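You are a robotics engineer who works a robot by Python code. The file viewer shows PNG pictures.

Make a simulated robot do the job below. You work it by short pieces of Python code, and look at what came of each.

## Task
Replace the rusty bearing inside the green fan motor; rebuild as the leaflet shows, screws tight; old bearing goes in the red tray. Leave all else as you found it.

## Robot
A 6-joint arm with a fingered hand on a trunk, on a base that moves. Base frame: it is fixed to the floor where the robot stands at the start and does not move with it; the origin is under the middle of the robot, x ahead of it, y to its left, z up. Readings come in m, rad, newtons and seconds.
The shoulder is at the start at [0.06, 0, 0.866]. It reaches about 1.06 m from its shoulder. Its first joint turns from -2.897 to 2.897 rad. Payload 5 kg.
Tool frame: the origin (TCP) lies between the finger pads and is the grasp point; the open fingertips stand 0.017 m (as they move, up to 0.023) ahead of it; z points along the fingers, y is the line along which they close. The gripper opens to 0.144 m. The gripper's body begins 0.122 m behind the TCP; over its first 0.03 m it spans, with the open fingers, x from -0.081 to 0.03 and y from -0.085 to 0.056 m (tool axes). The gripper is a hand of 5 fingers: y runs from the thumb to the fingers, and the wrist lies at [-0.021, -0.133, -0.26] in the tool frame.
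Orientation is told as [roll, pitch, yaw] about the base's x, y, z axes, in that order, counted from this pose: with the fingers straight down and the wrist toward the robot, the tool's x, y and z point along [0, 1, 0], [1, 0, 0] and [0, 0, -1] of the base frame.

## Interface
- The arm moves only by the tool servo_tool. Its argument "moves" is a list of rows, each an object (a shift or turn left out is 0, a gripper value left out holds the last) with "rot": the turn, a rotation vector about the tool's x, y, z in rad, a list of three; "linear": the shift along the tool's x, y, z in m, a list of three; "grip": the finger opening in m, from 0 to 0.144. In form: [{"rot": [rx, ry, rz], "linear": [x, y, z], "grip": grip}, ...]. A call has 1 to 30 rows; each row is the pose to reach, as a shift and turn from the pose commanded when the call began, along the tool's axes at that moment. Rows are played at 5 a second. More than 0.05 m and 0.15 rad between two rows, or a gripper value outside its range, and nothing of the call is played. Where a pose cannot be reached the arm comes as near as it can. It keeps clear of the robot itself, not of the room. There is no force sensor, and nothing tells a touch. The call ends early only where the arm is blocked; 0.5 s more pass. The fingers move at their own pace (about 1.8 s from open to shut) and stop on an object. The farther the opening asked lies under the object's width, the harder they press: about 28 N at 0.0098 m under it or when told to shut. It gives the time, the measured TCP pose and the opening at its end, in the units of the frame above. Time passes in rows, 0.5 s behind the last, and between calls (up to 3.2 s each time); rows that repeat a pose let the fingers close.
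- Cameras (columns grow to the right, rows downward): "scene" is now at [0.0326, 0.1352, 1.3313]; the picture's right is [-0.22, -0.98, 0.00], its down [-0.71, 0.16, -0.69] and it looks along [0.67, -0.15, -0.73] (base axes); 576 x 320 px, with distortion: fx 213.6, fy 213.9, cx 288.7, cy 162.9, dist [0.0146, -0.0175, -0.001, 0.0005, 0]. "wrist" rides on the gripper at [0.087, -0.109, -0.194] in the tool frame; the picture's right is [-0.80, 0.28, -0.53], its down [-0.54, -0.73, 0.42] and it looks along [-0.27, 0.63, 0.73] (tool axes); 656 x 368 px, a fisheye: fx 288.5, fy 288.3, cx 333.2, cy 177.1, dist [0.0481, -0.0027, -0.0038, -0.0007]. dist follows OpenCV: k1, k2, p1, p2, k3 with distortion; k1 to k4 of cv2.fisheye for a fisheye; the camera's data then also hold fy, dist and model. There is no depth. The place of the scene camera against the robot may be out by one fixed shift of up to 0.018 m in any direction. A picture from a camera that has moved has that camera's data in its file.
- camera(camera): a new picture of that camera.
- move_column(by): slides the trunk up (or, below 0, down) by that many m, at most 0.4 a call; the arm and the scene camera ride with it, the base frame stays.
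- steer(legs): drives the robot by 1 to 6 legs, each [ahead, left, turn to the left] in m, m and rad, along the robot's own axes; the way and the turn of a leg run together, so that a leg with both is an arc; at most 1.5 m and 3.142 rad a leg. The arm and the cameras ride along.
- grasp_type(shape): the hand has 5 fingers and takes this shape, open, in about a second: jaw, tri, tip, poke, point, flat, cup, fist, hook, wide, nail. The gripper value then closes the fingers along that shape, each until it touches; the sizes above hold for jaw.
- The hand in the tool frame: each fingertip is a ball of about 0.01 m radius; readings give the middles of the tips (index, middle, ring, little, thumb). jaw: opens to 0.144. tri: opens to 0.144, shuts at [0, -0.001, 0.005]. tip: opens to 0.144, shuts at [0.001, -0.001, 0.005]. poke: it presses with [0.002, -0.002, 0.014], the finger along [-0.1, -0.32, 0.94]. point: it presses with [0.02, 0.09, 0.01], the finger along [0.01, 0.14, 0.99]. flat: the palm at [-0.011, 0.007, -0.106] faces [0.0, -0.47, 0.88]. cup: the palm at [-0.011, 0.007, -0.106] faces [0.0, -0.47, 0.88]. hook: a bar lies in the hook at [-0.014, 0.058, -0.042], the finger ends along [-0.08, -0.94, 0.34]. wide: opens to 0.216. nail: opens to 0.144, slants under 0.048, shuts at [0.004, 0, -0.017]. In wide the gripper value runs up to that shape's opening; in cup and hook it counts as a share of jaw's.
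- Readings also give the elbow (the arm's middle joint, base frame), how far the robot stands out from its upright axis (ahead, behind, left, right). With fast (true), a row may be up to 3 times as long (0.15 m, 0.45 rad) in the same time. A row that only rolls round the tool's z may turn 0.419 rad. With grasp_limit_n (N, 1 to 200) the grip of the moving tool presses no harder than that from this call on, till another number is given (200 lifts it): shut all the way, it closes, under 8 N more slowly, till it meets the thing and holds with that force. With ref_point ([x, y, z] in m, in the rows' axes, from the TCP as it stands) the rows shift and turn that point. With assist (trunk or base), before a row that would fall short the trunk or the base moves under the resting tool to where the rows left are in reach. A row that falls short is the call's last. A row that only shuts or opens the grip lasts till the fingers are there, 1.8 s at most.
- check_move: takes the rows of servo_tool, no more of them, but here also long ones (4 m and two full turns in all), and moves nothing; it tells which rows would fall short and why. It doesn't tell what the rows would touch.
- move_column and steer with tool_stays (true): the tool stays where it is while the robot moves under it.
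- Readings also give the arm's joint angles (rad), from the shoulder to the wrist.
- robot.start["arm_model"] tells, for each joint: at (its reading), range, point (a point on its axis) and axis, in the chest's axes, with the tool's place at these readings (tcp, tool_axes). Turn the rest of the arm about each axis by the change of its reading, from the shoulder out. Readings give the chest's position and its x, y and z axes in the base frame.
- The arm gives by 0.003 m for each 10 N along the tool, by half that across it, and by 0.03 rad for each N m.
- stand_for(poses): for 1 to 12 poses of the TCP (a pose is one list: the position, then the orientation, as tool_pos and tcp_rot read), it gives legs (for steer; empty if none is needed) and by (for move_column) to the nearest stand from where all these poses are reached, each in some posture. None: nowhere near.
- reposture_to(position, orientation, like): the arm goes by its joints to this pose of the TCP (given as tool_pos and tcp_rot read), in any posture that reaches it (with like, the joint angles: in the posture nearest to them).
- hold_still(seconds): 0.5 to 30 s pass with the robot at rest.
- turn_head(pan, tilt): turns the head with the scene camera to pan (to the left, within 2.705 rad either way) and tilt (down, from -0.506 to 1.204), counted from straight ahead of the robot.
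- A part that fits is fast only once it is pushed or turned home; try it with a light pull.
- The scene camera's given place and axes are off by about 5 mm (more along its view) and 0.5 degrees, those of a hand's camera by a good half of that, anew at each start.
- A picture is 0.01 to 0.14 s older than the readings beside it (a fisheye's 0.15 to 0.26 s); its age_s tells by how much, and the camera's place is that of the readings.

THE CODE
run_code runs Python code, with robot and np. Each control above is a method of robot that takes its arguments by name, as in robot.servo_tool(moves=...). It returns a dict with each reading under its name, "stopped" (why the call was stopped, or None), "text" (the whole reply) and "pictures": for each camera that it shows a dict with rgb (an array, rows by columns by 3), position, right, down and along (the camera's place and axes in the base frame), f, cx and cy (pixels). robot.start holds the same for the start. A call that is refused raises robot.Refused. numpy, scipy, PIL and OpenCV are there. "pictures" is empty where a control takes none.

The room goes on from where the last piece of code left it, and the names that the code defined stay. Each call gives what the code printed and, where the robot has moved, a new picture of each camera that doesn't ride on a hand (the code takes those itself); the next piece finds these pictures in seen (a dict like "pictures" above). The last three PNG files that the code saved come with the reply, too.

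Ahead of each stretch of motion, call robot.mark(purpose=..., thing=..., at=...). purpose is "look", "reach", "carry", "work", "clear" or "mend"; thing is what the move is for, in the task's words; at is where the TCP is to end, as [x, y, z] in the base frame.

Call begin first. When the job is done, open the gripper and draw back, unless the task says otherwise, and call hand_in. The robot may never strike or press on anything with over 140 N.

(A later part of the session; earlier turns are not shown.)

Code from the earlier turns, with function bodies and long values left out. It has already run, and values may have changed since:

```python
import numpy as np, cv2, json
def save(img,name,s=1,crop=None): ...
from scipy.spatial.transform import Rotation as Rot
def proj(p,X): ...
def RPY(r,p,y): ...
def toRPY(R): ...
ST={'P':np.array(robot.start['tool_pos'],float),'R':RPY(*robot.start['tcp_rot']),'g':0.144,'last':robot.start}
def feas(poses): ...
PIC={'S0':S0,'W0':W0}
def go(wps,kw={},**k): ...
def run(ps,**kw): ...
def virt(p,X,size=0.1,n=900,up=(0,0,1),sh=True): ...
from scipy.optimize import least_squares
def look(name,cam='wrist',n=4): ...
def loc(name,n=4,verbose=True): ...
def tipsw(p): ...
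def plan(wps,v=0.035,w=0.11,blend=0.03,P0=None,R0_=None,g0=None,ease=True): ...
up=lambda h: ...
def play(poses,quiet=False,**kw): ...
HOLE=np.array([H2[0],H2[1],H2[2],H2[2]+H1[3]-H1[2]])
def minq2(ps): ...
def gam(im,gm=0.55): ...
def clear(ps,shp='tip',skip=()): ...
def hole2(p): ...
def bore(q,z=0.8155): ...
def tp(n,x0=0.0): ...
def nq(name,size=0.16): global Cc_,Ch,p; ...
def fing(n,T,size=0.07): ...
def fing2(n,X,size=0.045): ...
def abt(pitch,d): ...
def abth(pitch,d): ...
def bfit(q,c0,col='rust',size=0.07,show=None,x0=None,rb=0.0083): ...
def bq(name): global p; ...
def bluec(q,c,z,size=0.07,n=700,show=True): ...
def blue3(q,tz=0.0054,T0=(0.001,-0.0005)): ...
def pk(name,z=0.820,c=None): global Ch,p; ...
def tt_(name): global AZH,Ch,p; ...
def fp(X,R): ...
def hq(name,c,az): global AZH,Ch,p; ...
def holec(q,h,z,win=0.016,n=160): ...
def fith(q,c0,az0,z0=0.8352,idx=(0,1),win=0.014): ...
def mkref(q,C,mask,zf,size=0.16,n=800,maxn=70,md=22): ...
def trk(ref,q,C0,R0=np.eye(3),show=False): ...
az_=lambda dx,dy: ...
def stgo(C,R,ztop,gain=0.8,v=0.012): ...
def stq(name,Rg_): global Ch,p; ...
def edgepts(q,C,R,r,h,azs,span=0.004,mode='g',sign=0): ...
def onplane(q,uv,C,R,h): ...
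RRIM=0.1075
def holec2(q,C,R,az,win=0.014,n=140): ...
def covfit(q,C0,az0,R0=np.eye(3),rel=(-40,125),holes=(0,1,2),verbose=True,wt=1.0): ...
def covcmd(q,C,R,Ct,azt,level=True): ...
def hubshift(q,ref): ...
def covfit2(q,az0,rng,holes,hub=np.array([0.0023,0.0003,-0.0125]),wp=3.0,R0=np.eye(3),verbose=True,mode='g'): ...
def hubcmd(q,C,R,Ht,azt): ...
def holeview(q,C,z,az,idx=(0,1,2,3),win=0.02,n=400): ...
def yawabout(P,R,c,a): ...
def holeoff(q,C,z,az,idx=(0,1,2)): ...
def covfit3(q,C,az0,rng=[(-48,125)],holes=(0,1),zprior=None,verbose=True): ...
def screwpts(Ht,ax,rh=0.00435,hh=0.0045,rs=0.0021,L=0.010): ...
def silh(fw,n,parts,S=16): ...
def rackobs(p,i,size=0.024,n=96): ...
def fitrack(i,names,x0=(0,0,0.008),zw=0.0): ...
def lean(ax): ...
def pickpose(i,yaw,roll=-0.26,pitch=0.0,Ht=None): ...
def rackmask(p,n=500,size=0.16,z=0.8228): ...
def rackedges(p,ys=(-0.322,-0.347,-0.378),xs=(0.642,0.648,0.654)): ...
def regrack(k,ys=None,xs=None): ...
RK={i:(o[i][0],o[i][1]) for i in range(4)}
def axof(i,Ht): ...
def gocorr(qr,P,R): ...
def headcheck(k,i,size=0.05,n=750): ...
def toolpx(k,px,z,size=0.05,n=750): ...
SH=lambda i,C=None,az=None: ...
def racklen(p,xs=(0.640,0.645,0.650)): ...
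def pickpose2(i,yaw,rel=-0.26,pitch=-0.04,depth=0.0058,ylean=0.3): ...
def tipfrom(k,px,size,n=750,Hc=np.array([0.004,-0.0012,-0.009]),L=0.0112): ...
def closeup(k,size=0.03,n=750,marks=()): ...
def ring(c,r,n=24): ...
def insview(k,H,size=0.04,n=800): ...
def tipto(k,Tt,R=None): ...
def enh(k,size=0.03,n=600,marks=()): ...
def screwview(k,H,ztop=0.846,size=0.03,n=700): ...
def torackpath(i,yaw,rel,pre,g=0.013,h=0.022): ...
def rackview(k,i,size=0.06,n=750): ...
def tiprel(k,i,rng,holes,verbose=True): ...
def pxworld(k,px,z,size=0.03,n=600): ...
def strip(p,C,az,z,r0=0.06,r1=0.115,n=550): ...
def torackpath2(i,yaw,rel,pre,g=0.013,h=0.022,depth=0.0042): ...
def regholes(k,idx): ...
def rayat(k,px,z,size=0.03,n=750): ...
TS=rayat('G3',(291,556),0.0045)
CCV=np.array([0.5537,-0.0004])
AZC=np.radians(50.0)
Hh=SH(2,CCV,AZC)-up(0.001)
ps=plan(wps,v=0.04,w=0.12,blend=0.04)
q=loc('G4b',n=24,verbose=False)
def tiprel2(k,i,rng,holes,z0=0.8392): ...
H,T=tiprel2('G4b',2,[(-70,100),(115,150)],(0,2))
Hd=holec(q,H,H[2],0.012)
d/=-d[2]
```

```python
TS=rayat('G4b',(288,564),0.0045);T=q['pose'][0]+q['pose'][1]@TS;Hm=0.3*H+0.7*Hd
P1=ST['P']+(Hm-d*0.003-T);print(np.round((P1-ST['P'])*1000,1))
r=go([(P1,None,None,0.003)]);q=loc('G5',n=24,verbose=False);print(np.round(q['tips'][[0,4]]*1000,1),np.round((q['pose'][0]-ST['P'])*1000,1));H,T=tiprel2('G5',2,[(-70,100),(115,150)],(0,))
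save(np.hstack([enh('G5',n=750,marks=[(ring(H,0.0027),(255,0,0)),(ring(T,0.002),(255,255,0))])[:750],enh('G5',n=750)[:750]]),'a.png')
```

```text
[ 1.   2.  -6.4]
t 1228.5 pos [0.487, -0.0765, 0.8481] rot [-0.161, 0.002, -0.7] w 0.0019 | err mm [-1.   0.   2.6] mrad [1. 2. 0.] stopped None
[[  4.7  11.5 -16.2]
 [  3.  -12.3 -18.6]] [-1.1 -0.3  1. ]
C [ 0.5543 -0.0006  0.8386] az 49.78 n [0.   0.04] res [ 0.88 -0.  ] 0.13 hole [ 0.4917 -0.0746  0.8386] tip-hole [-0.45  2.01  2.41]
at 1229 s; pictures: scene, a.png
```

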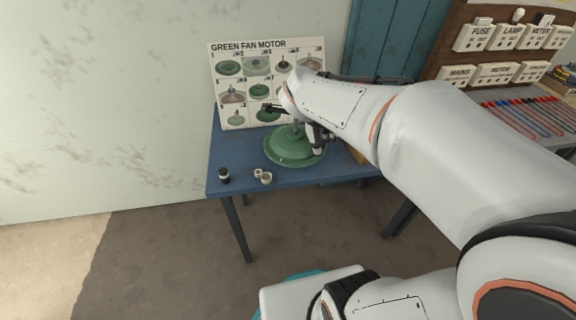

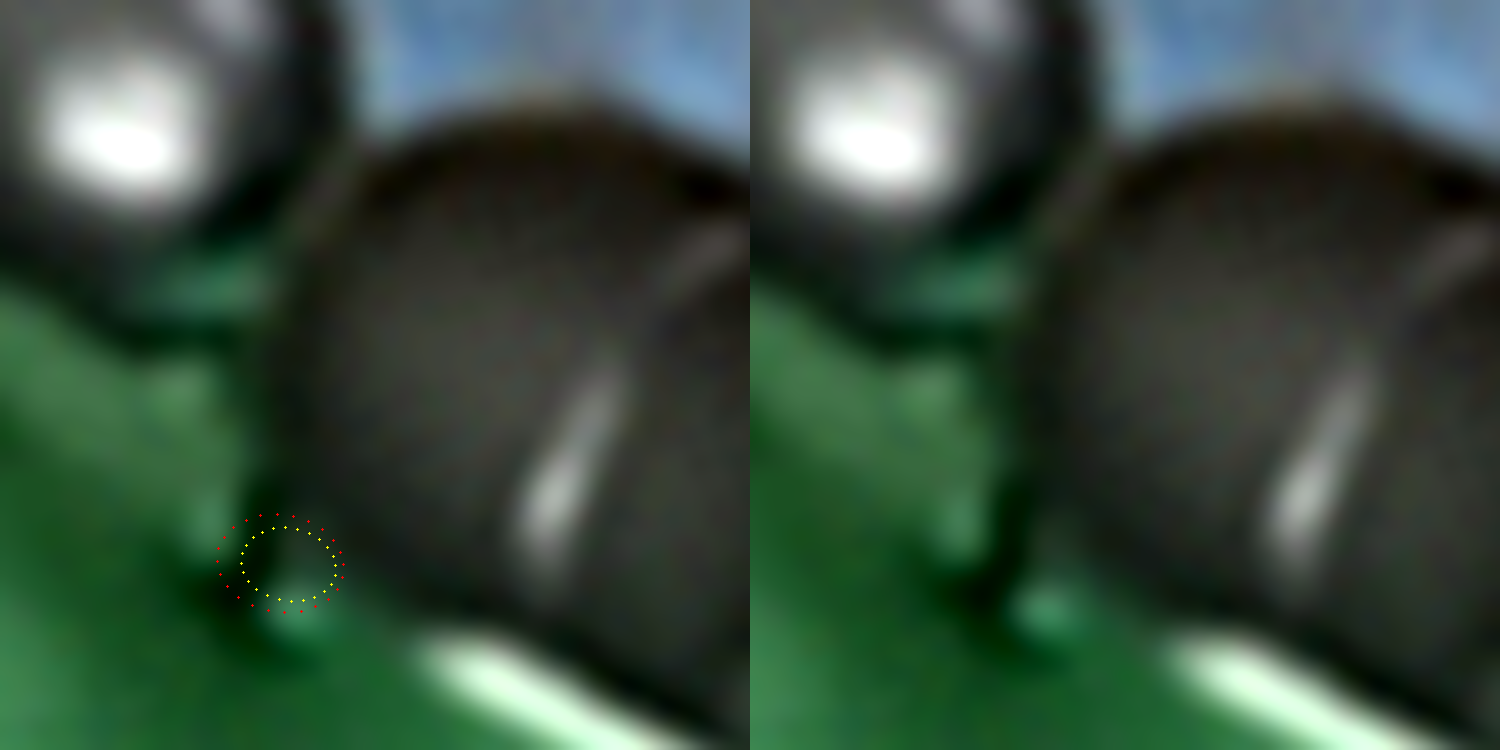

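```python
TS=rayat('G5',(290,593),0.0045);print(np.round(TS*1000,1))
P1=ST['P']+np.array([0.0005,-0.0022,0.0])
r=go([(P1,None,None,0.002)]);q=loc('G6',n=24,verbose=False);print(np.round(q['tips'][[0,4]]*1000,1),np.round((q['pose'][0]-ST['P'])*1000,1));H,T=tiprel2('G6',2,[(-70,100),(115,150)],(0,))
save(np.hstack([enh('G6',n=750,marks=[(ring(H,0.0027),(255,0,0)),(ring(T,0.002),(255,255,0))]),enh('G6',n=750)]),'a.png')
```

```text
[ 7.7 -0.5  4.5]
t 1230.3 pos [0.4878, -0.0791, 0.8461] rot [-0.161, 0.002, -0.7] w 0.0016 | err mm [-0.7 -0.4  0.6] mrad [1. 2. 0.] stopped None
[[  4.7  11.5 -16.2]
 [  4.3 -12.5 -17.8]] [0.4 0.3 0.1]
C [ 0.5544 -0.0008  0.8387] az 49.87 n [-0.01  0.07] res [0.91 0.  ] 0.14 hole [ 0.4918 -0.0749  0.8388] tip-hole [1.08 2.15 1.19]
at 1230 s; pictures: scene, a.png
```

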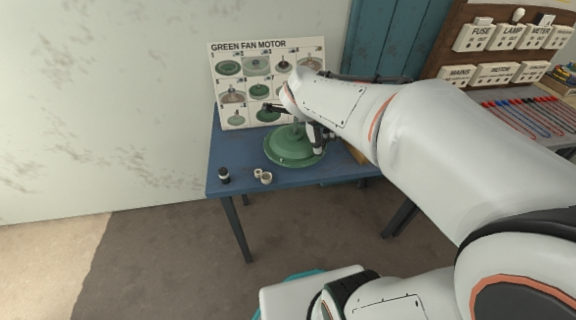

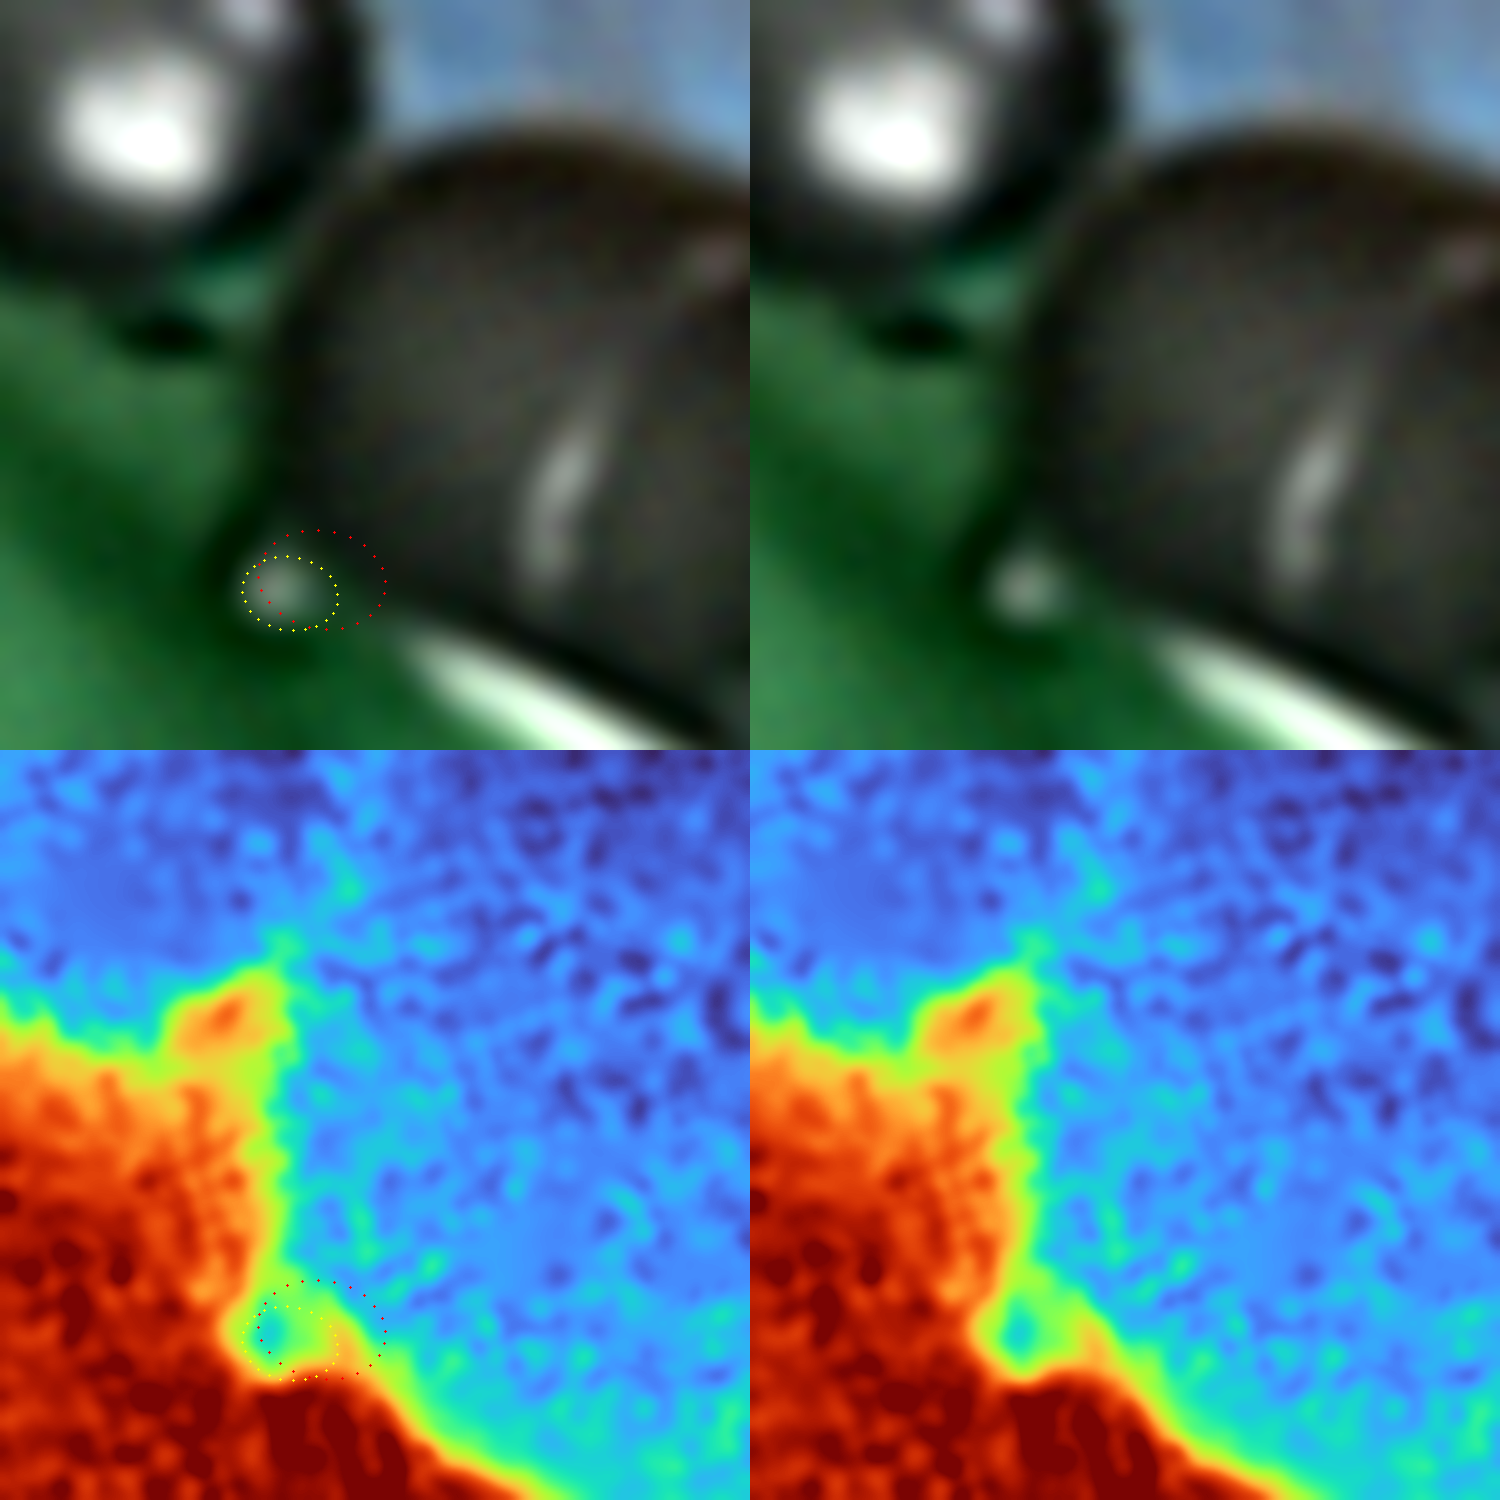

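```python
P0=ST['P'].copy();R_=ST['R']
r=play([(P0+[-0.0005,0,0.0008],R_,None),(P0+[-0.0015,-0.0004,0.0008],R_,None),(P0+[-0.0023,-0.0006,0.0004],R_,None),(P0+[-0.0023,-0.0006,-0.0008],R_,None),(P0+[-0.0023,-0.0006,-0.0018],R_,None)])
q=loc('G7',n=24,verbose=False);print(np.round(q['tips'][[0,4]]*1000,1),np.round((q['pose'][0]-ST['P'])*1000,1));H,T=tiprel2('G7',2,[(-70,100),(115,150)],(0,))
save(np.hstack([enh('G7',n=600,marks=[(ring(H,0.0027),(255,0,0))]),enh('G7',n=600)]),'a.png')
```

```text
t 1231.5 pos [0.486, -0.0813, 0.8448] rot [-0.162, 0.002, -0.698] w 0.0016 | err mm [-0.2 -2.   1.1] mrad [-0.  3.  2.] stopped None
[[  4.7  11.5 -16.2]
 [  4.3 -12.5 -17.8]] [ 0.5 -0.7  0.6]
C [ 0.555  -0.001   0.8382] az 49.84 n [0.01 0.01] res [ 0.97 -0.  ] 0.15 hole [ 0.4924 -0.0751  0.8382] tip-hole [-1.73  0.77  0.51]
at 1232 s; pictures: scene, a.png
```

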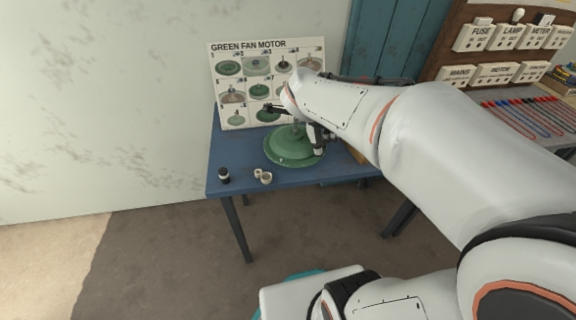

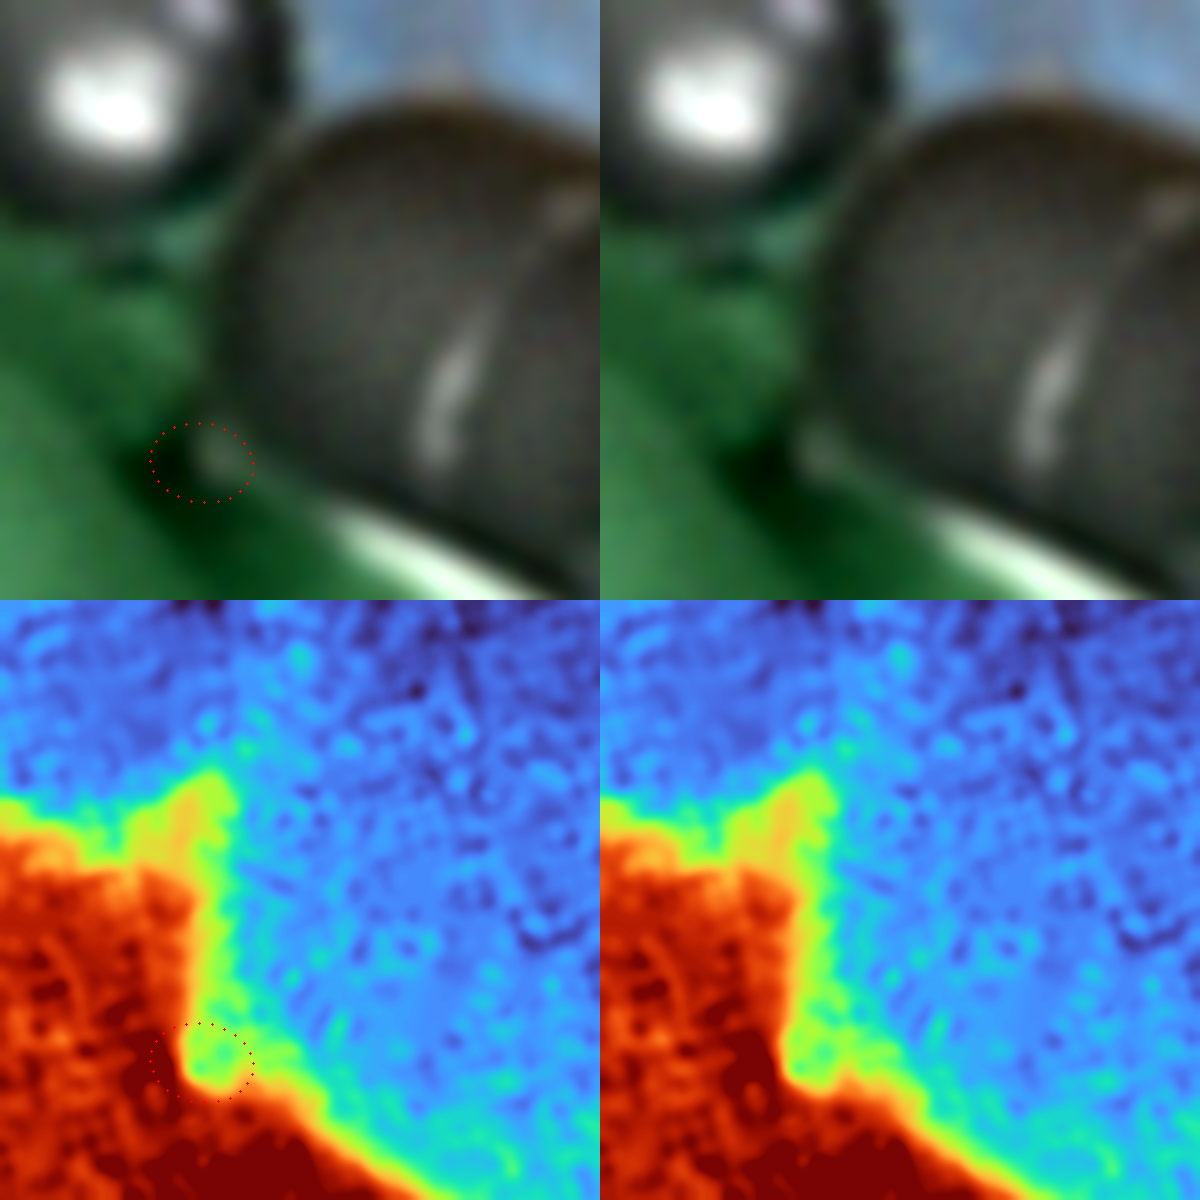

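```python
P0=ST['P'].copy();R_=ST['R']
r=play([(P0+[0.0007,0,0.0],R_,None),(P0+[0.001,0,-0.001],R_,None),(P0+[0.001,0,-0.002],R_,None),(P0+[0.001,0,-0.003],R_,None)])
q=loc('G8',n=24,verbose=False);print(np.round(q['tips'][[0,4]]*1000,1),np.round((q['pose'][0]-ST['P'])*1000,1));H,T=tiprel2('G8',2,[(-70,100),(115,150)],(0,))
save(np.hstack([enh('G8',n=600,marks=[(ring(H,0.0027),(255,0,0))]),enh('G8',n=600)]),'a.png')
```

```text
t 1232.8 pos [0.4866, -0.0796, 0.8415] rot [-0.161, 0.003, -0.699] w 0.0012 | err mm [-0.6 -0.3  0.8] mrad [1. 3. 1.] stopped None
[[  4.7  11.5 -16.2]
 [  3.5 -10.8 -18. ]] [-0.7 -1.2 -0.3]
C [ 0.5539 -0.0006  0.8389] az 49.83 n [0.01 0.02] res [0.85 0.  ] 0.13 hole [ 0.4913 -0.0748  0.8389] tip-hole [-0.83 -0.11 -4.13]
at 1233 s; pictures: scene, a.png
```

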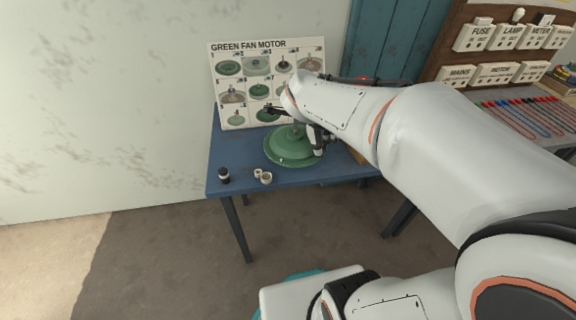

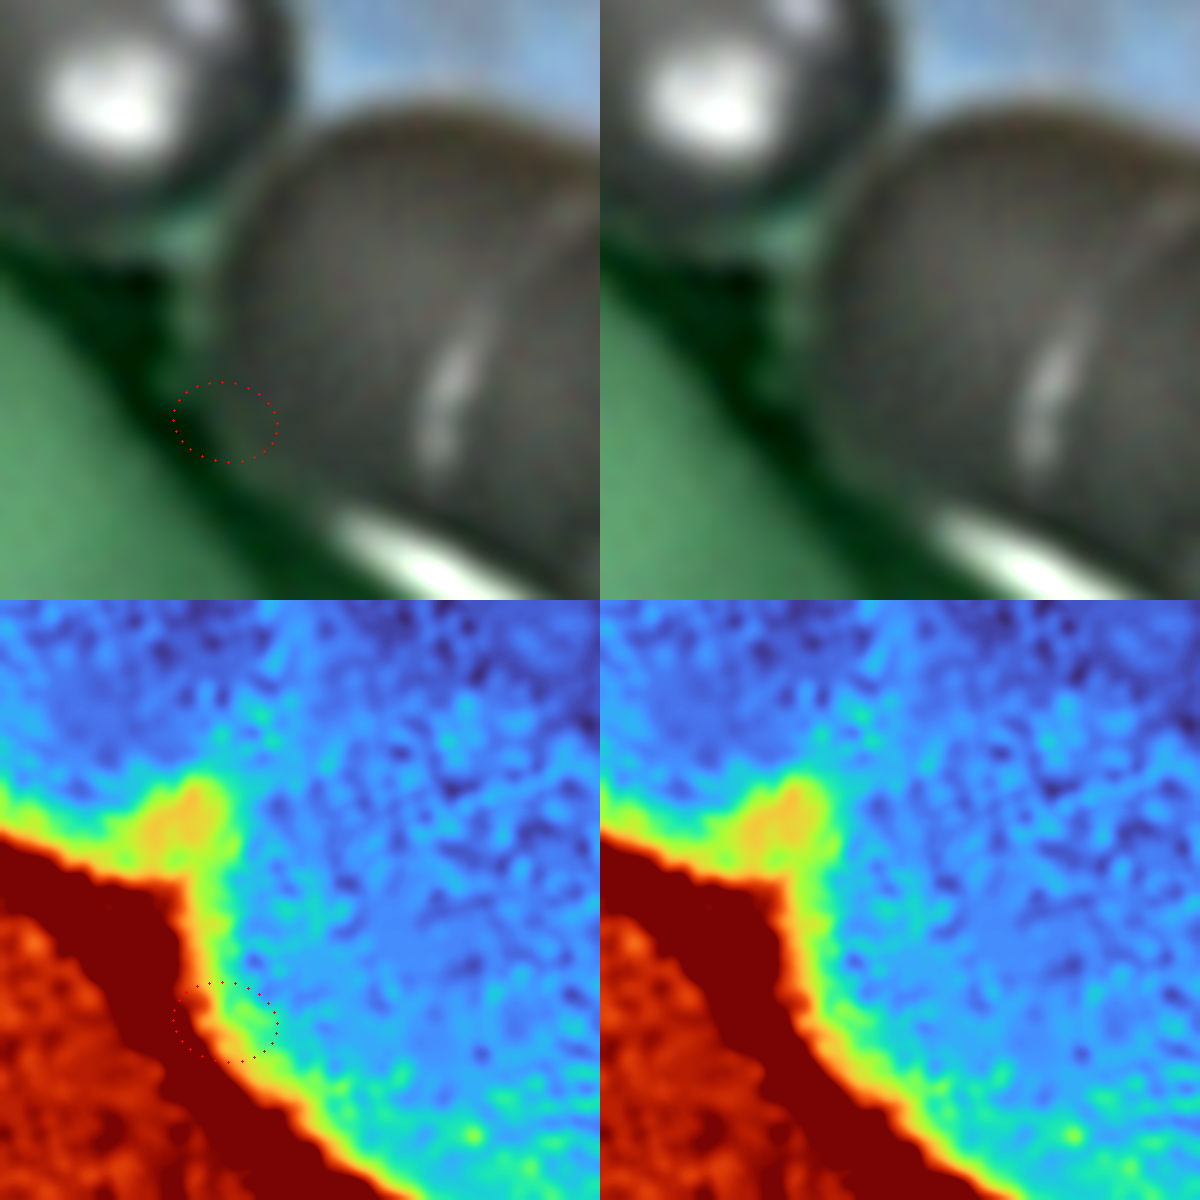

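```python
P0=ST['P'].copy();R_=ST['R']
r=play([(P0+[0.0002,0.0003,-0.001],R_,None),(P0+[0.0004,0.0005,-0.002],R_,None),(P0+[0.0004,0.0005,-0.0027],R_,None)])
q=loc('G9',n=24,verbose=False);print(np.round(q['tips'][[0,4]]*1000,1),np.round((q['pose'][0]-ST['P'])*1000,1));H,T=tiprel2('G9',2,[(-70,100),(115,150)],(0,))
s=look('G9s','scene',16);im,b,fw=virt(s,H+up(0.01),0.08,600)
save(np.hstack([enh('G9',n=600,marks=[(ring(H,0.0027),(255,0,0))])[:600],gam(im,0.7)]),'a.png')
```

```text
t 1233.7 pos [0.4869, -0.0816, 0.84] rot [-0.159, 0.003, -0.699] w 0.0023 | err mm [-0.7 -2.8  2. ] mrad [3. 2. 1.] stopped None
[[  4.7  11.5 -16.2]
 [  2.4 -13.  -17.9]] [-0.9 -2.5  1.7]
C [ 0.5539 -0.002   0.839 ] az 49.86 n [-0.02  0.06] res [ 0.9 -0. ] 0.15 hole [ 0.4913 -0.0761  0.839 ] tip-hole [-0.59  0.46 -4.91]
at 1234 s; pictures: scene, a.png
```

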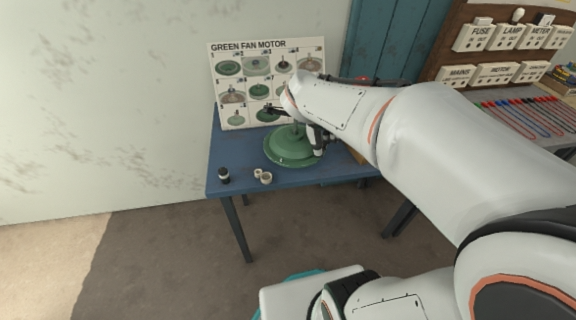

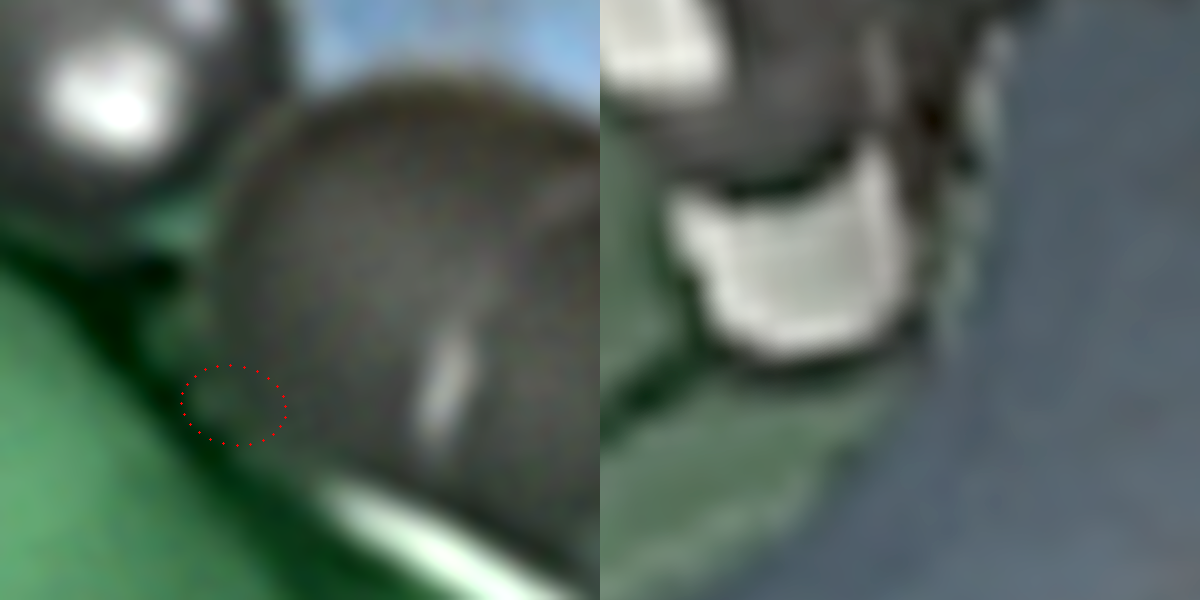

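```python
P0=ST['P'].copy();R_=ST['R']
robot.mark(purpose='clear',thing='screw (in the top cover)',at=[float(v) for v in P0+up(0.03)])
r=play([(P0+up(0.001),R_,0.006),(P0+up(0.002),R_,0.012),(P0+up(0.005),R_,0.013),(P0+up(0.013),R_,0.013),(P0+up(0.023),R_,0.013),(P0+up(0.029),R_,0.013)])
q=loc('G10',n=8);H,T=tiprel2('G10',2,[(-70,100),(115,150)],(0,))
save(np.hstack([screwview('G10',H,0.847),screwview('G10',SH(1,CCV,AZC),0.847)]),'a.png');save(gam(q['rgb'],0.7),'b.png',2)
```

```text
t 1235.3 pos [0.4877, -0.0788, 0.8673] rot [-0.161, 0.003, -0.699] w 0.0127 | err mm [0.1 0.  0.3] mrad [1. 3. 1.] stopped None
G10 6 pose [ 0.489  -0.0806  0.8664] [-0.1589  0.0033 -0.6979] vs cmd [ 1.4 -1.8 -0.6] [3.  1.8 2.1]
C [ 0.5553 -0.0013  0.8378] az 49.77 n [ 0.06 -0.  ] res [ 0.93 -0.  ] 0.15 hole [ 0.4927 -0.0754  0.8379] tip-hole [ 0.39  0.45 22.88]
at 1235 s; pictures: scene, a.png, b.png
```

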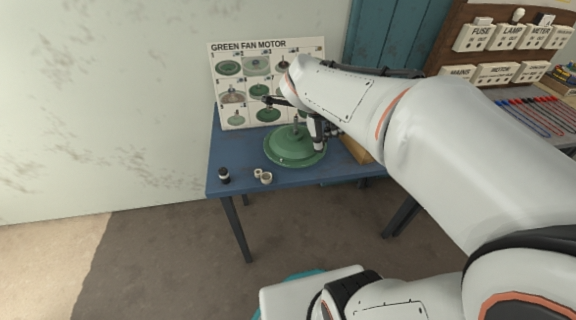

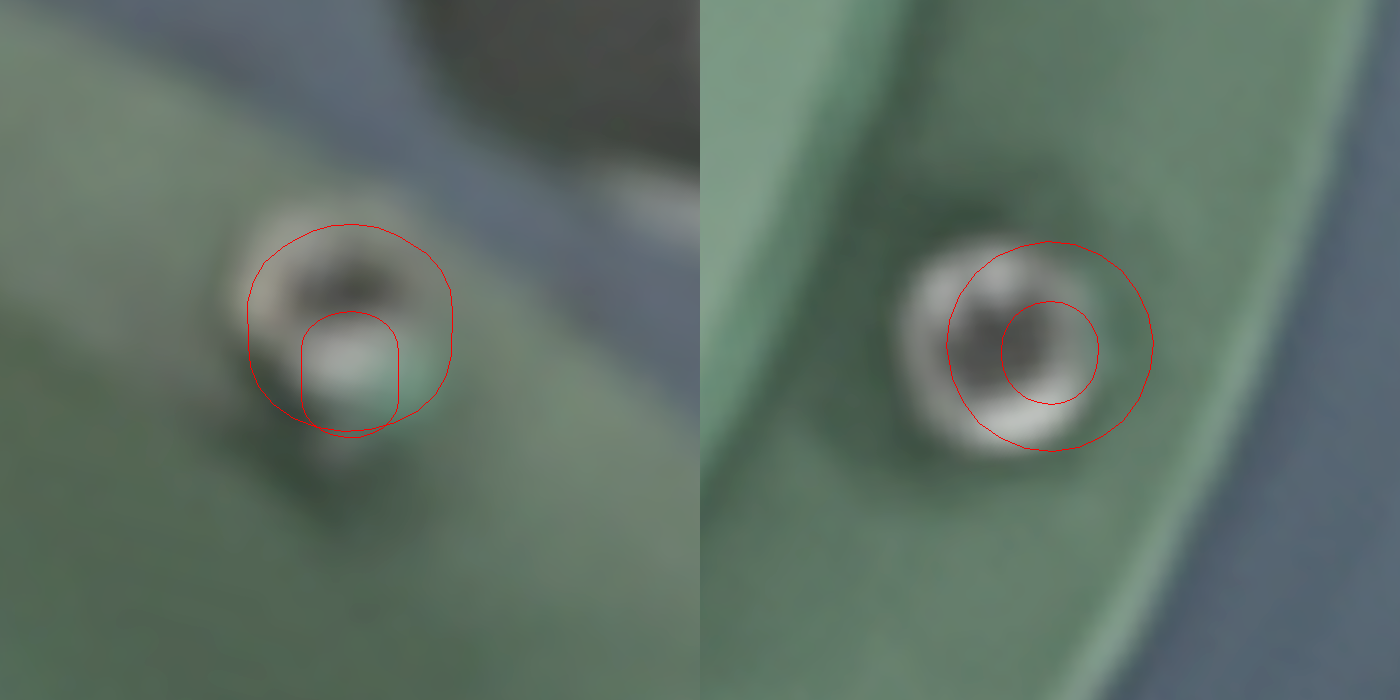

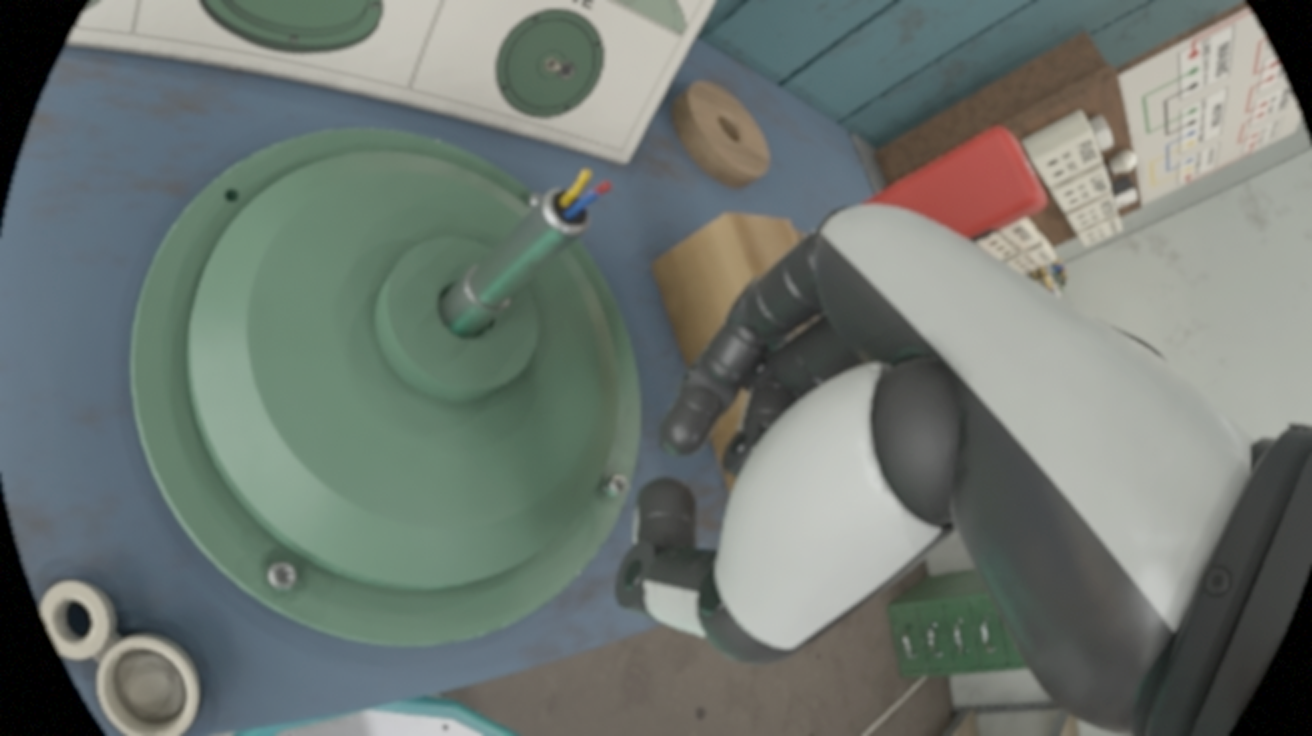

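```python
Pp,Rp=pickpose2(0,0.5,rel=-0.36,depth=0.0035);print(Pp,toRPY(Rp))
wps=[((0.495,-0.085,0.97),RPY(-0.12,0,-0.6),None,0.038),((0.59,-0.14,1.065),RPY(-0.05,-0.02,-0.2)),((0.675,-0.29,1.055),RPY(0,-0.04,0.3)),((0.665,-0.345,0.94),Rp,0.013),(Pp+up(0.022),Rp,0.013,0.025)]
ps=plan(wps,v=0.042,w=0.12,blend=0.04);print(len(ps),feas(ps)[:3],minq2(ps));clear(ps,skip=('dome','flange'));clear([(Pp,Rp,0.013)])
```

```text
[ 0.659  -0.339   0.8188] [-0.0593 -0.04    0.5   ]
20 (np.float64(7.208087006480085e-06), np.float64(0.05693327099677357), np.float64(0.24483796330436125)) -0.3273627076508644
table 25 mm@19 [0, -17, 4]; red 20 mm@8 [0, -17, 4]; leaf 35 mm@0 [-21, -133, -260]
table 3 mm@0 [0, -17, 4]; leaf 35 mm@0 [-21, -133, -260]
at 1235 s; pictures: none, as the robot has not moved
```

```python
robot.mark(purpose='reach',thing='screw (in the screw rack)',at=[float(v) for v in Pp])
r=run(ps);q=loc('I1',n=8)
a,l,im,b=rackmask(q,n=800);im=gam(im,0.7).copy()
for i in range(4):
    u=((-0.378-HOLE[i][1])/0.16*800+399.5,(0.652-HOLE[i][0])/0.16*800+399.5);cv2.circle(im,(int(round(u[0])),int(round(u[1]))),2,(255,0,0),-1)
print(rackedges(q,ys=(-0.318,-0.322,-0.326)))
save(np.hstack([im[25:775],rackview('I1',0)]),'a.png')
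```

```text
t 1240.4 pos [0.6583, -0.3372, 0.8408] rot [-0.06, -0.041, 0.494] w 0.0129 | err mm [-0.7  1.8 -0. ] mrad [-0. -1. -6.] stopped None
I1 2 pose [ 0.6581 -0.338   0.8403] [-0.06   -0.0413  0.4937] vs cmd [-0.9  1.  -0.6] [-0.  -1.4 -6.3]
(array([0.0001, 0.0001, 0.0001]), array([0.0016, 0.0018, 0.0018]))
at 1240 s; pictures: scene, a.png
```

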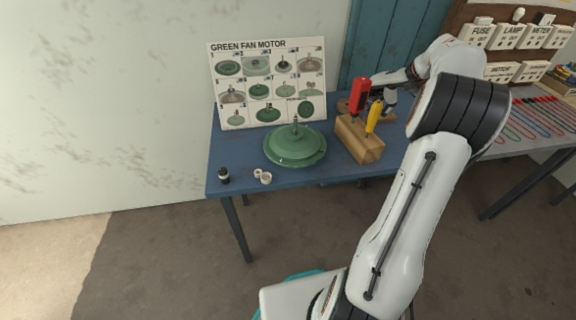

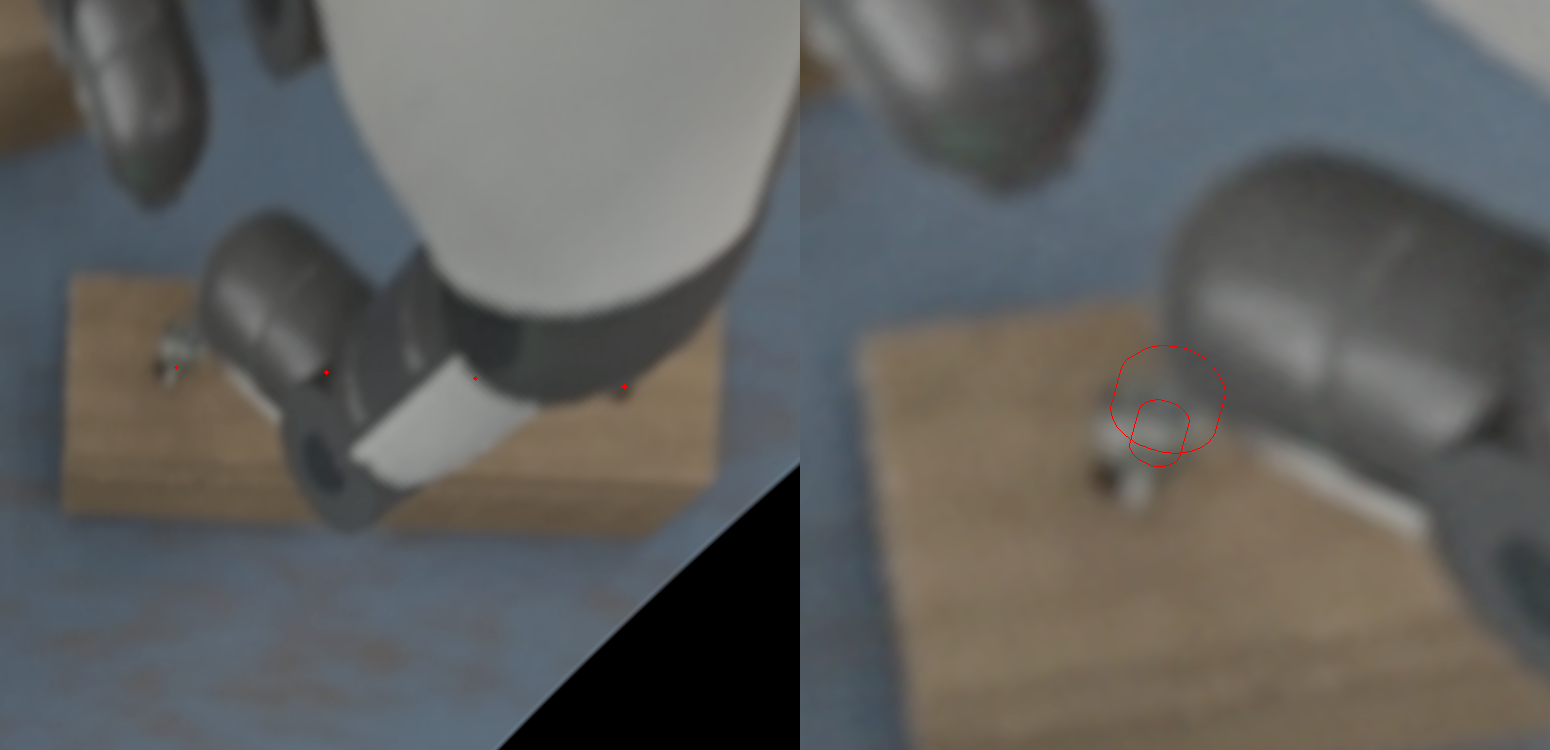

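```python
print(regrack('I1',ys=(-0.318,-0.322,-0.326)));RK[0]=(np.array([0.6553,-0.3362,0.8305]),None)
Pp,Rp=pickpose2(0,0.5,rel=-0.36,depth=0.0036);print(Pp,toRPY(Rp))
qr=PIC['I1r'];e=qr['cmd'][0]-qr['pose'][0];Pc=Pp+np.r_[0.8*e[:2],-0.0003]
r=go([(Pc+up(0.01),Rp,None,0.01),(Pc,Rp,None,0.006)],blend=0.004)
q=loc('I2');print(np.round(q['tips'][[0,4]]*1000,1),np.round(tipsw(q)[[0,4]],4));save(headcheck('I2',0),'a.png')
```

```text
[-0.0003  0.0018  0.    ]
[ 0.6587 -0.3386  0.8175] [-0.0361 -0.04    0.5   ]
t 1241.6 pos [0.659, -0.3375, 0.8178] rot [-0.035, -0.039, 0.502] w 0.0129 | err mm [-0.1  0.5  0.6] mrad [1. 1. 2.] stopped None
I2 0 pose [ 0.6592 -0.338   0.817 ] [-0.0351 -0.0394  0.5008] vs cmd [ 0.  -0.  -0.3] [0.7 1.  0.9]
[[  4.   17.1 -15.4]
 [  2.9 -18.  -17.7]] [[ 0.6715 -0.3261  0.8328]
 [ 0.6411 -0.3439  0.8339]]
model head centre in tool [  3.8  -2.1 -11.6] axis [ 0.35 -0.04  0.94]
at 1242 s; pictures: scene, a.png
```

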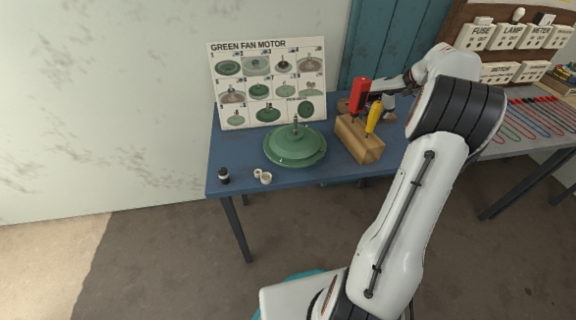

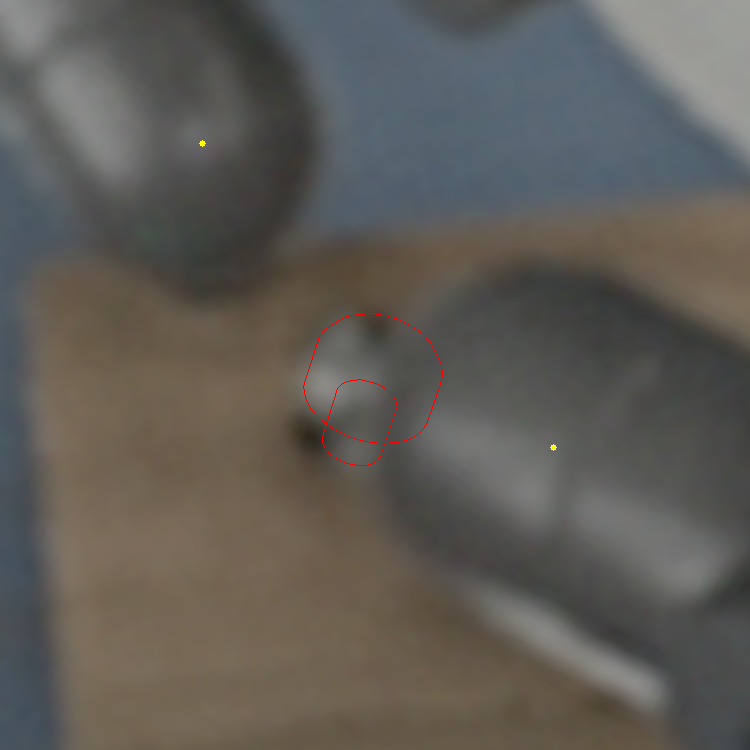

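```python
P0=ST['P']+ST['R']@np.array([0.0008,-0.0008,-0.0003])
r=play([(P0,ST['R'],0.013)]+[(P0,ST['R'],0.0)]*3,grasp_limit_n=5);ft_=np.array(r['fingertips'])[[0,4]]*1000;print(np.round(ft_,1))
if ft_[0,1]-ft_[1,1]>22:
    robot.mark(purpose='carry',thing='screw (to the top cover)',at=[float(v) for v in SH(0)])
    ax=axof(0,RK[0][0])
    r=play([(P0-ax*min(d,0.008)+up(max(d-0.008,0)),ST['R'],None) for d in (0.003,0.007,0.013,0.021,0.026)])
q=loc('I3',n=8);print(np.round(q['tips'][[0,4]]*1000,1));save(np.hstack([closeup('I3',0.07),closeup('I3',0.03)]),'a.png')
```

```text
t 1243.5 pos [0.6585, -0.3386, 0.8187] rot [-0.035, -0.039, 0.502] w 0.0026 | err mm [ 0.5 -0.9  1.2] mrad [1. 1. 2.] stopped None
[[  5.8   9.3 -16. ]
 [  2.7 -12.6 -18. ]]
I3 0 pose [ 0.6581 -0.3384  0.8178] [-0.035  -0.0397  0.5004] vs cmd [ 0.  -0.7  0.4] [0.9 0.8 0.5]
[[  5.8   9.3 -16. ]
 [  2.7 -12.6 -18. ]]
at 1243 s; pictures: scene, a.png
```

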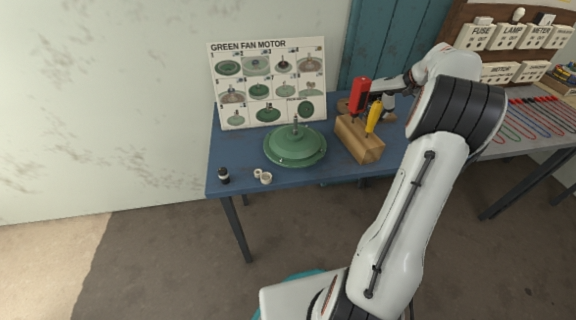

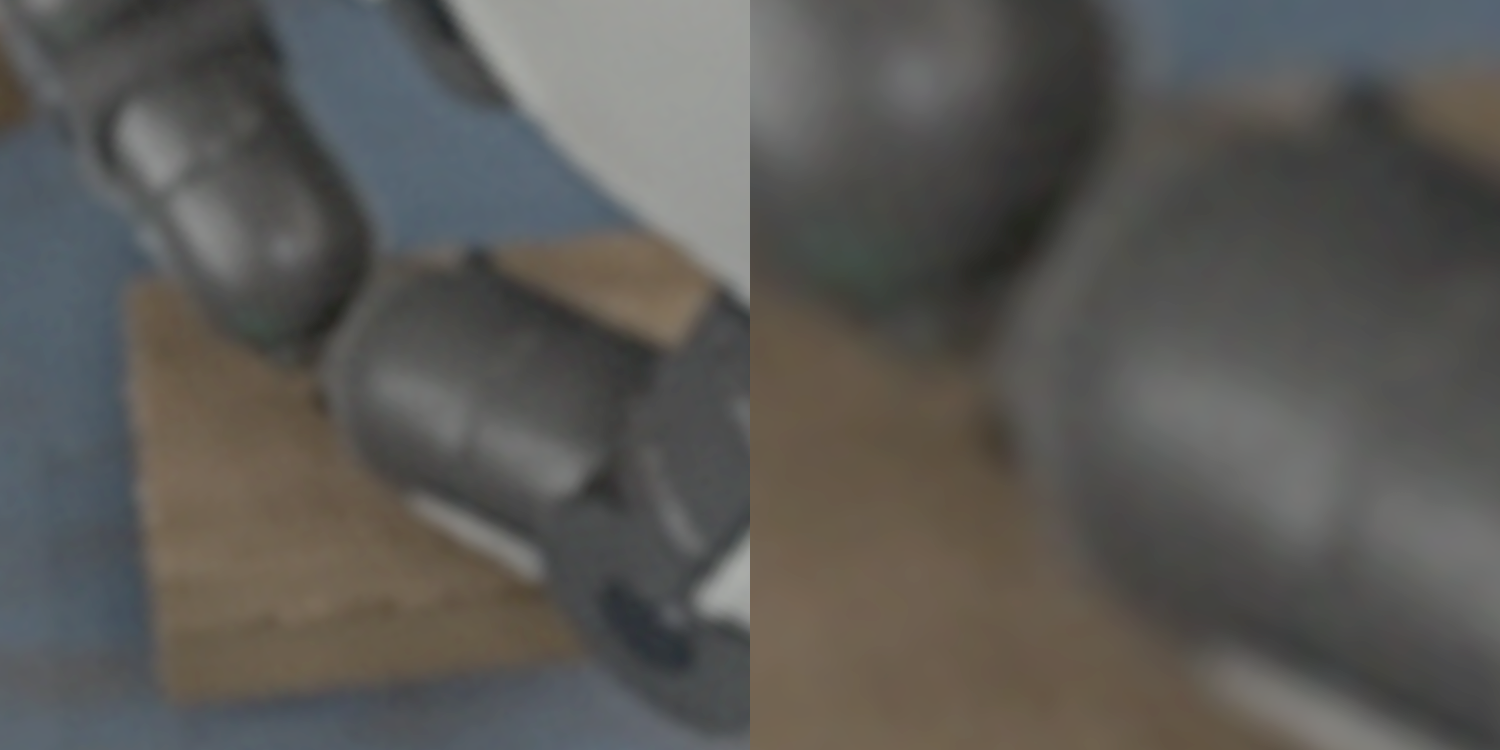

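```python
robot.mark(purpose='carry',thing='screw (to the top cover)',at=[float(v) for v in SH(0)])
ax=axof(0,RK[0][0])
r=play([(P0-ax*min(d,0.008)+up(max(d-0.008,0)),ST['R'],None) for d in (0.003,0.007,0.013,0.021,0.026)])
q=loc('I4',n=12);print(np.round(q['tips'][[0,4]]*1000,1));save(np.hstack([closeup('I4',0.07),closeup('I4',0.03)]),'a.png')
```

```text
t 1244.9 pos [0.6582, -0.3395, 0.8429] rot [-0.037, -0.039, 0.502] w 0.0019 | err mm [-1.1  0.4 -0.1] mrad [-1.  0.  2.] stopped None
I4 2 pose [ 0.6581 -0.34    0.8423] [-0.0358 -0.0399  0.5017] vs cmd [-1.3 -0.1 -0.8] [0.3 0.2 1.7]
[[  5.8   9.3 -16. ]
 [  2.7 -12.6 -18. ]]
at 1245 s; pictures: scene, a.png
```

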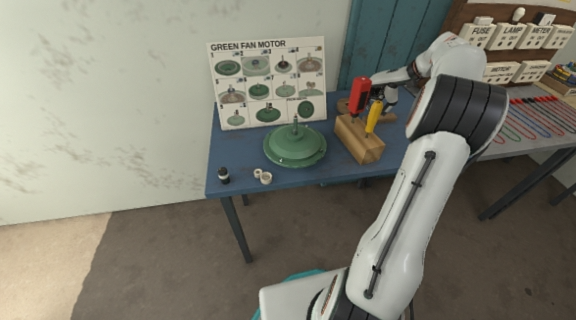

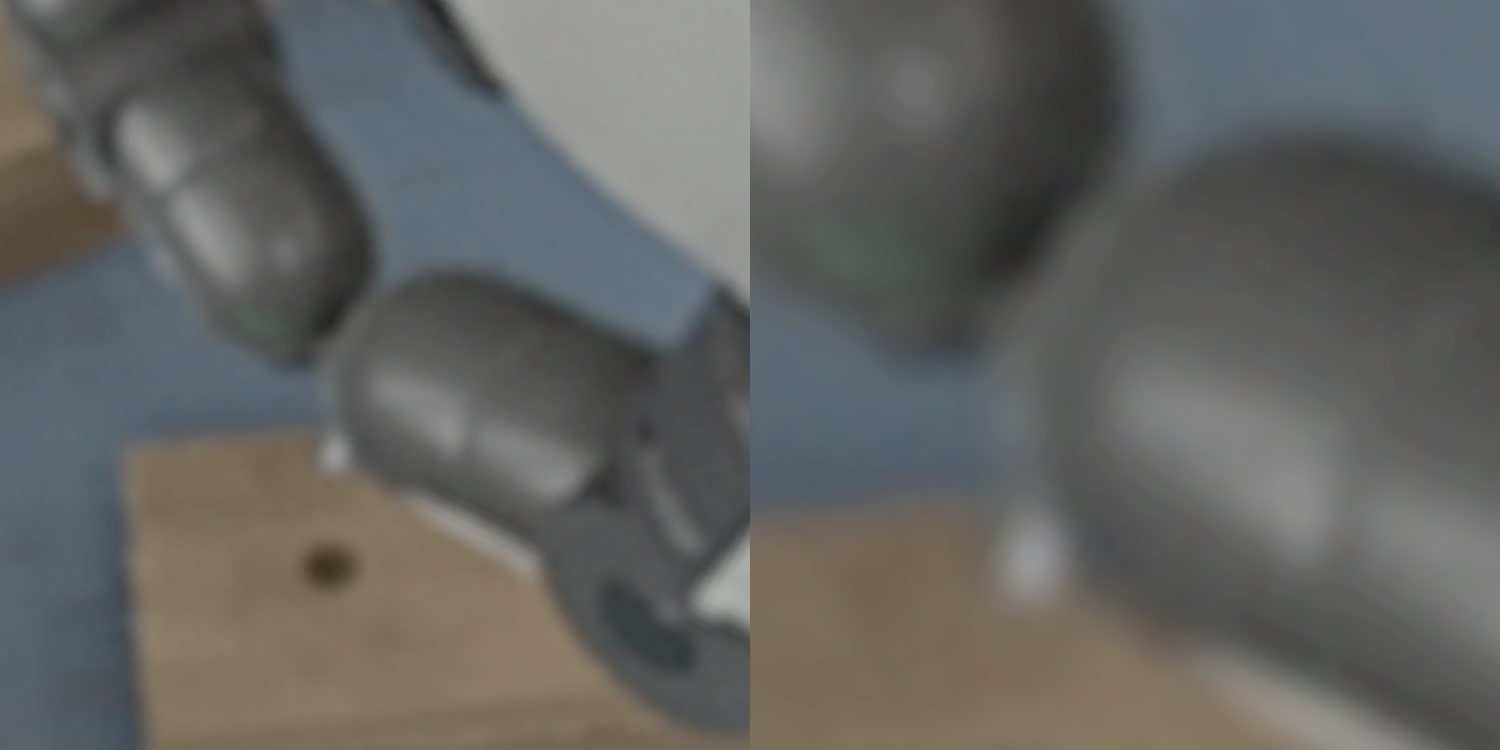

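```python
TS=rayat('I4',(282,571),0.0045);print(np.round(TS*1000,1))
Ri=RPY(-0.24,0.04,-0.70);Hh=SH(0,CCV,np.radians(49.9))-up(0.0007);Ph=Hh+up(0.008)-Ri@TS
wps=[((0.665,-0.345,0.94),None),((0.68,-0.28,1.055),RPY(-0.03,-0.04,0.35)),((0.665,-0.10,1.055),RPY(-0.1,0,-0.15)),((Ph[0]+0.012,Ph[1],0.975),Ri),(Ph+up(0.025),Ri,None,0.03),(Ph,Ri,None,0.012)]
ps=plan(wps,v=0.04,w=0.12,blend=0.04);print(len(ps),feas(ps)[:3],minq2(ps));clear(ps,skip=('dome','flange'))
```

```text
[7.3 0.6 4.5]
23 (np.float64(2.2310123493396883e-06), np.float64(0.055361029038123476), np.float64(0.24849215337252156)) 0.09538100011447896
shaft 37 mm@20 [-56, 8, -69]; table 38 mm@22 [0, 10, 5]; red 38 mm@7 [0, -37, -14]; leaf 35 mm@0 [-21, -133, -260]
at 1245 s; pictures: none, as the robot has not moved
```

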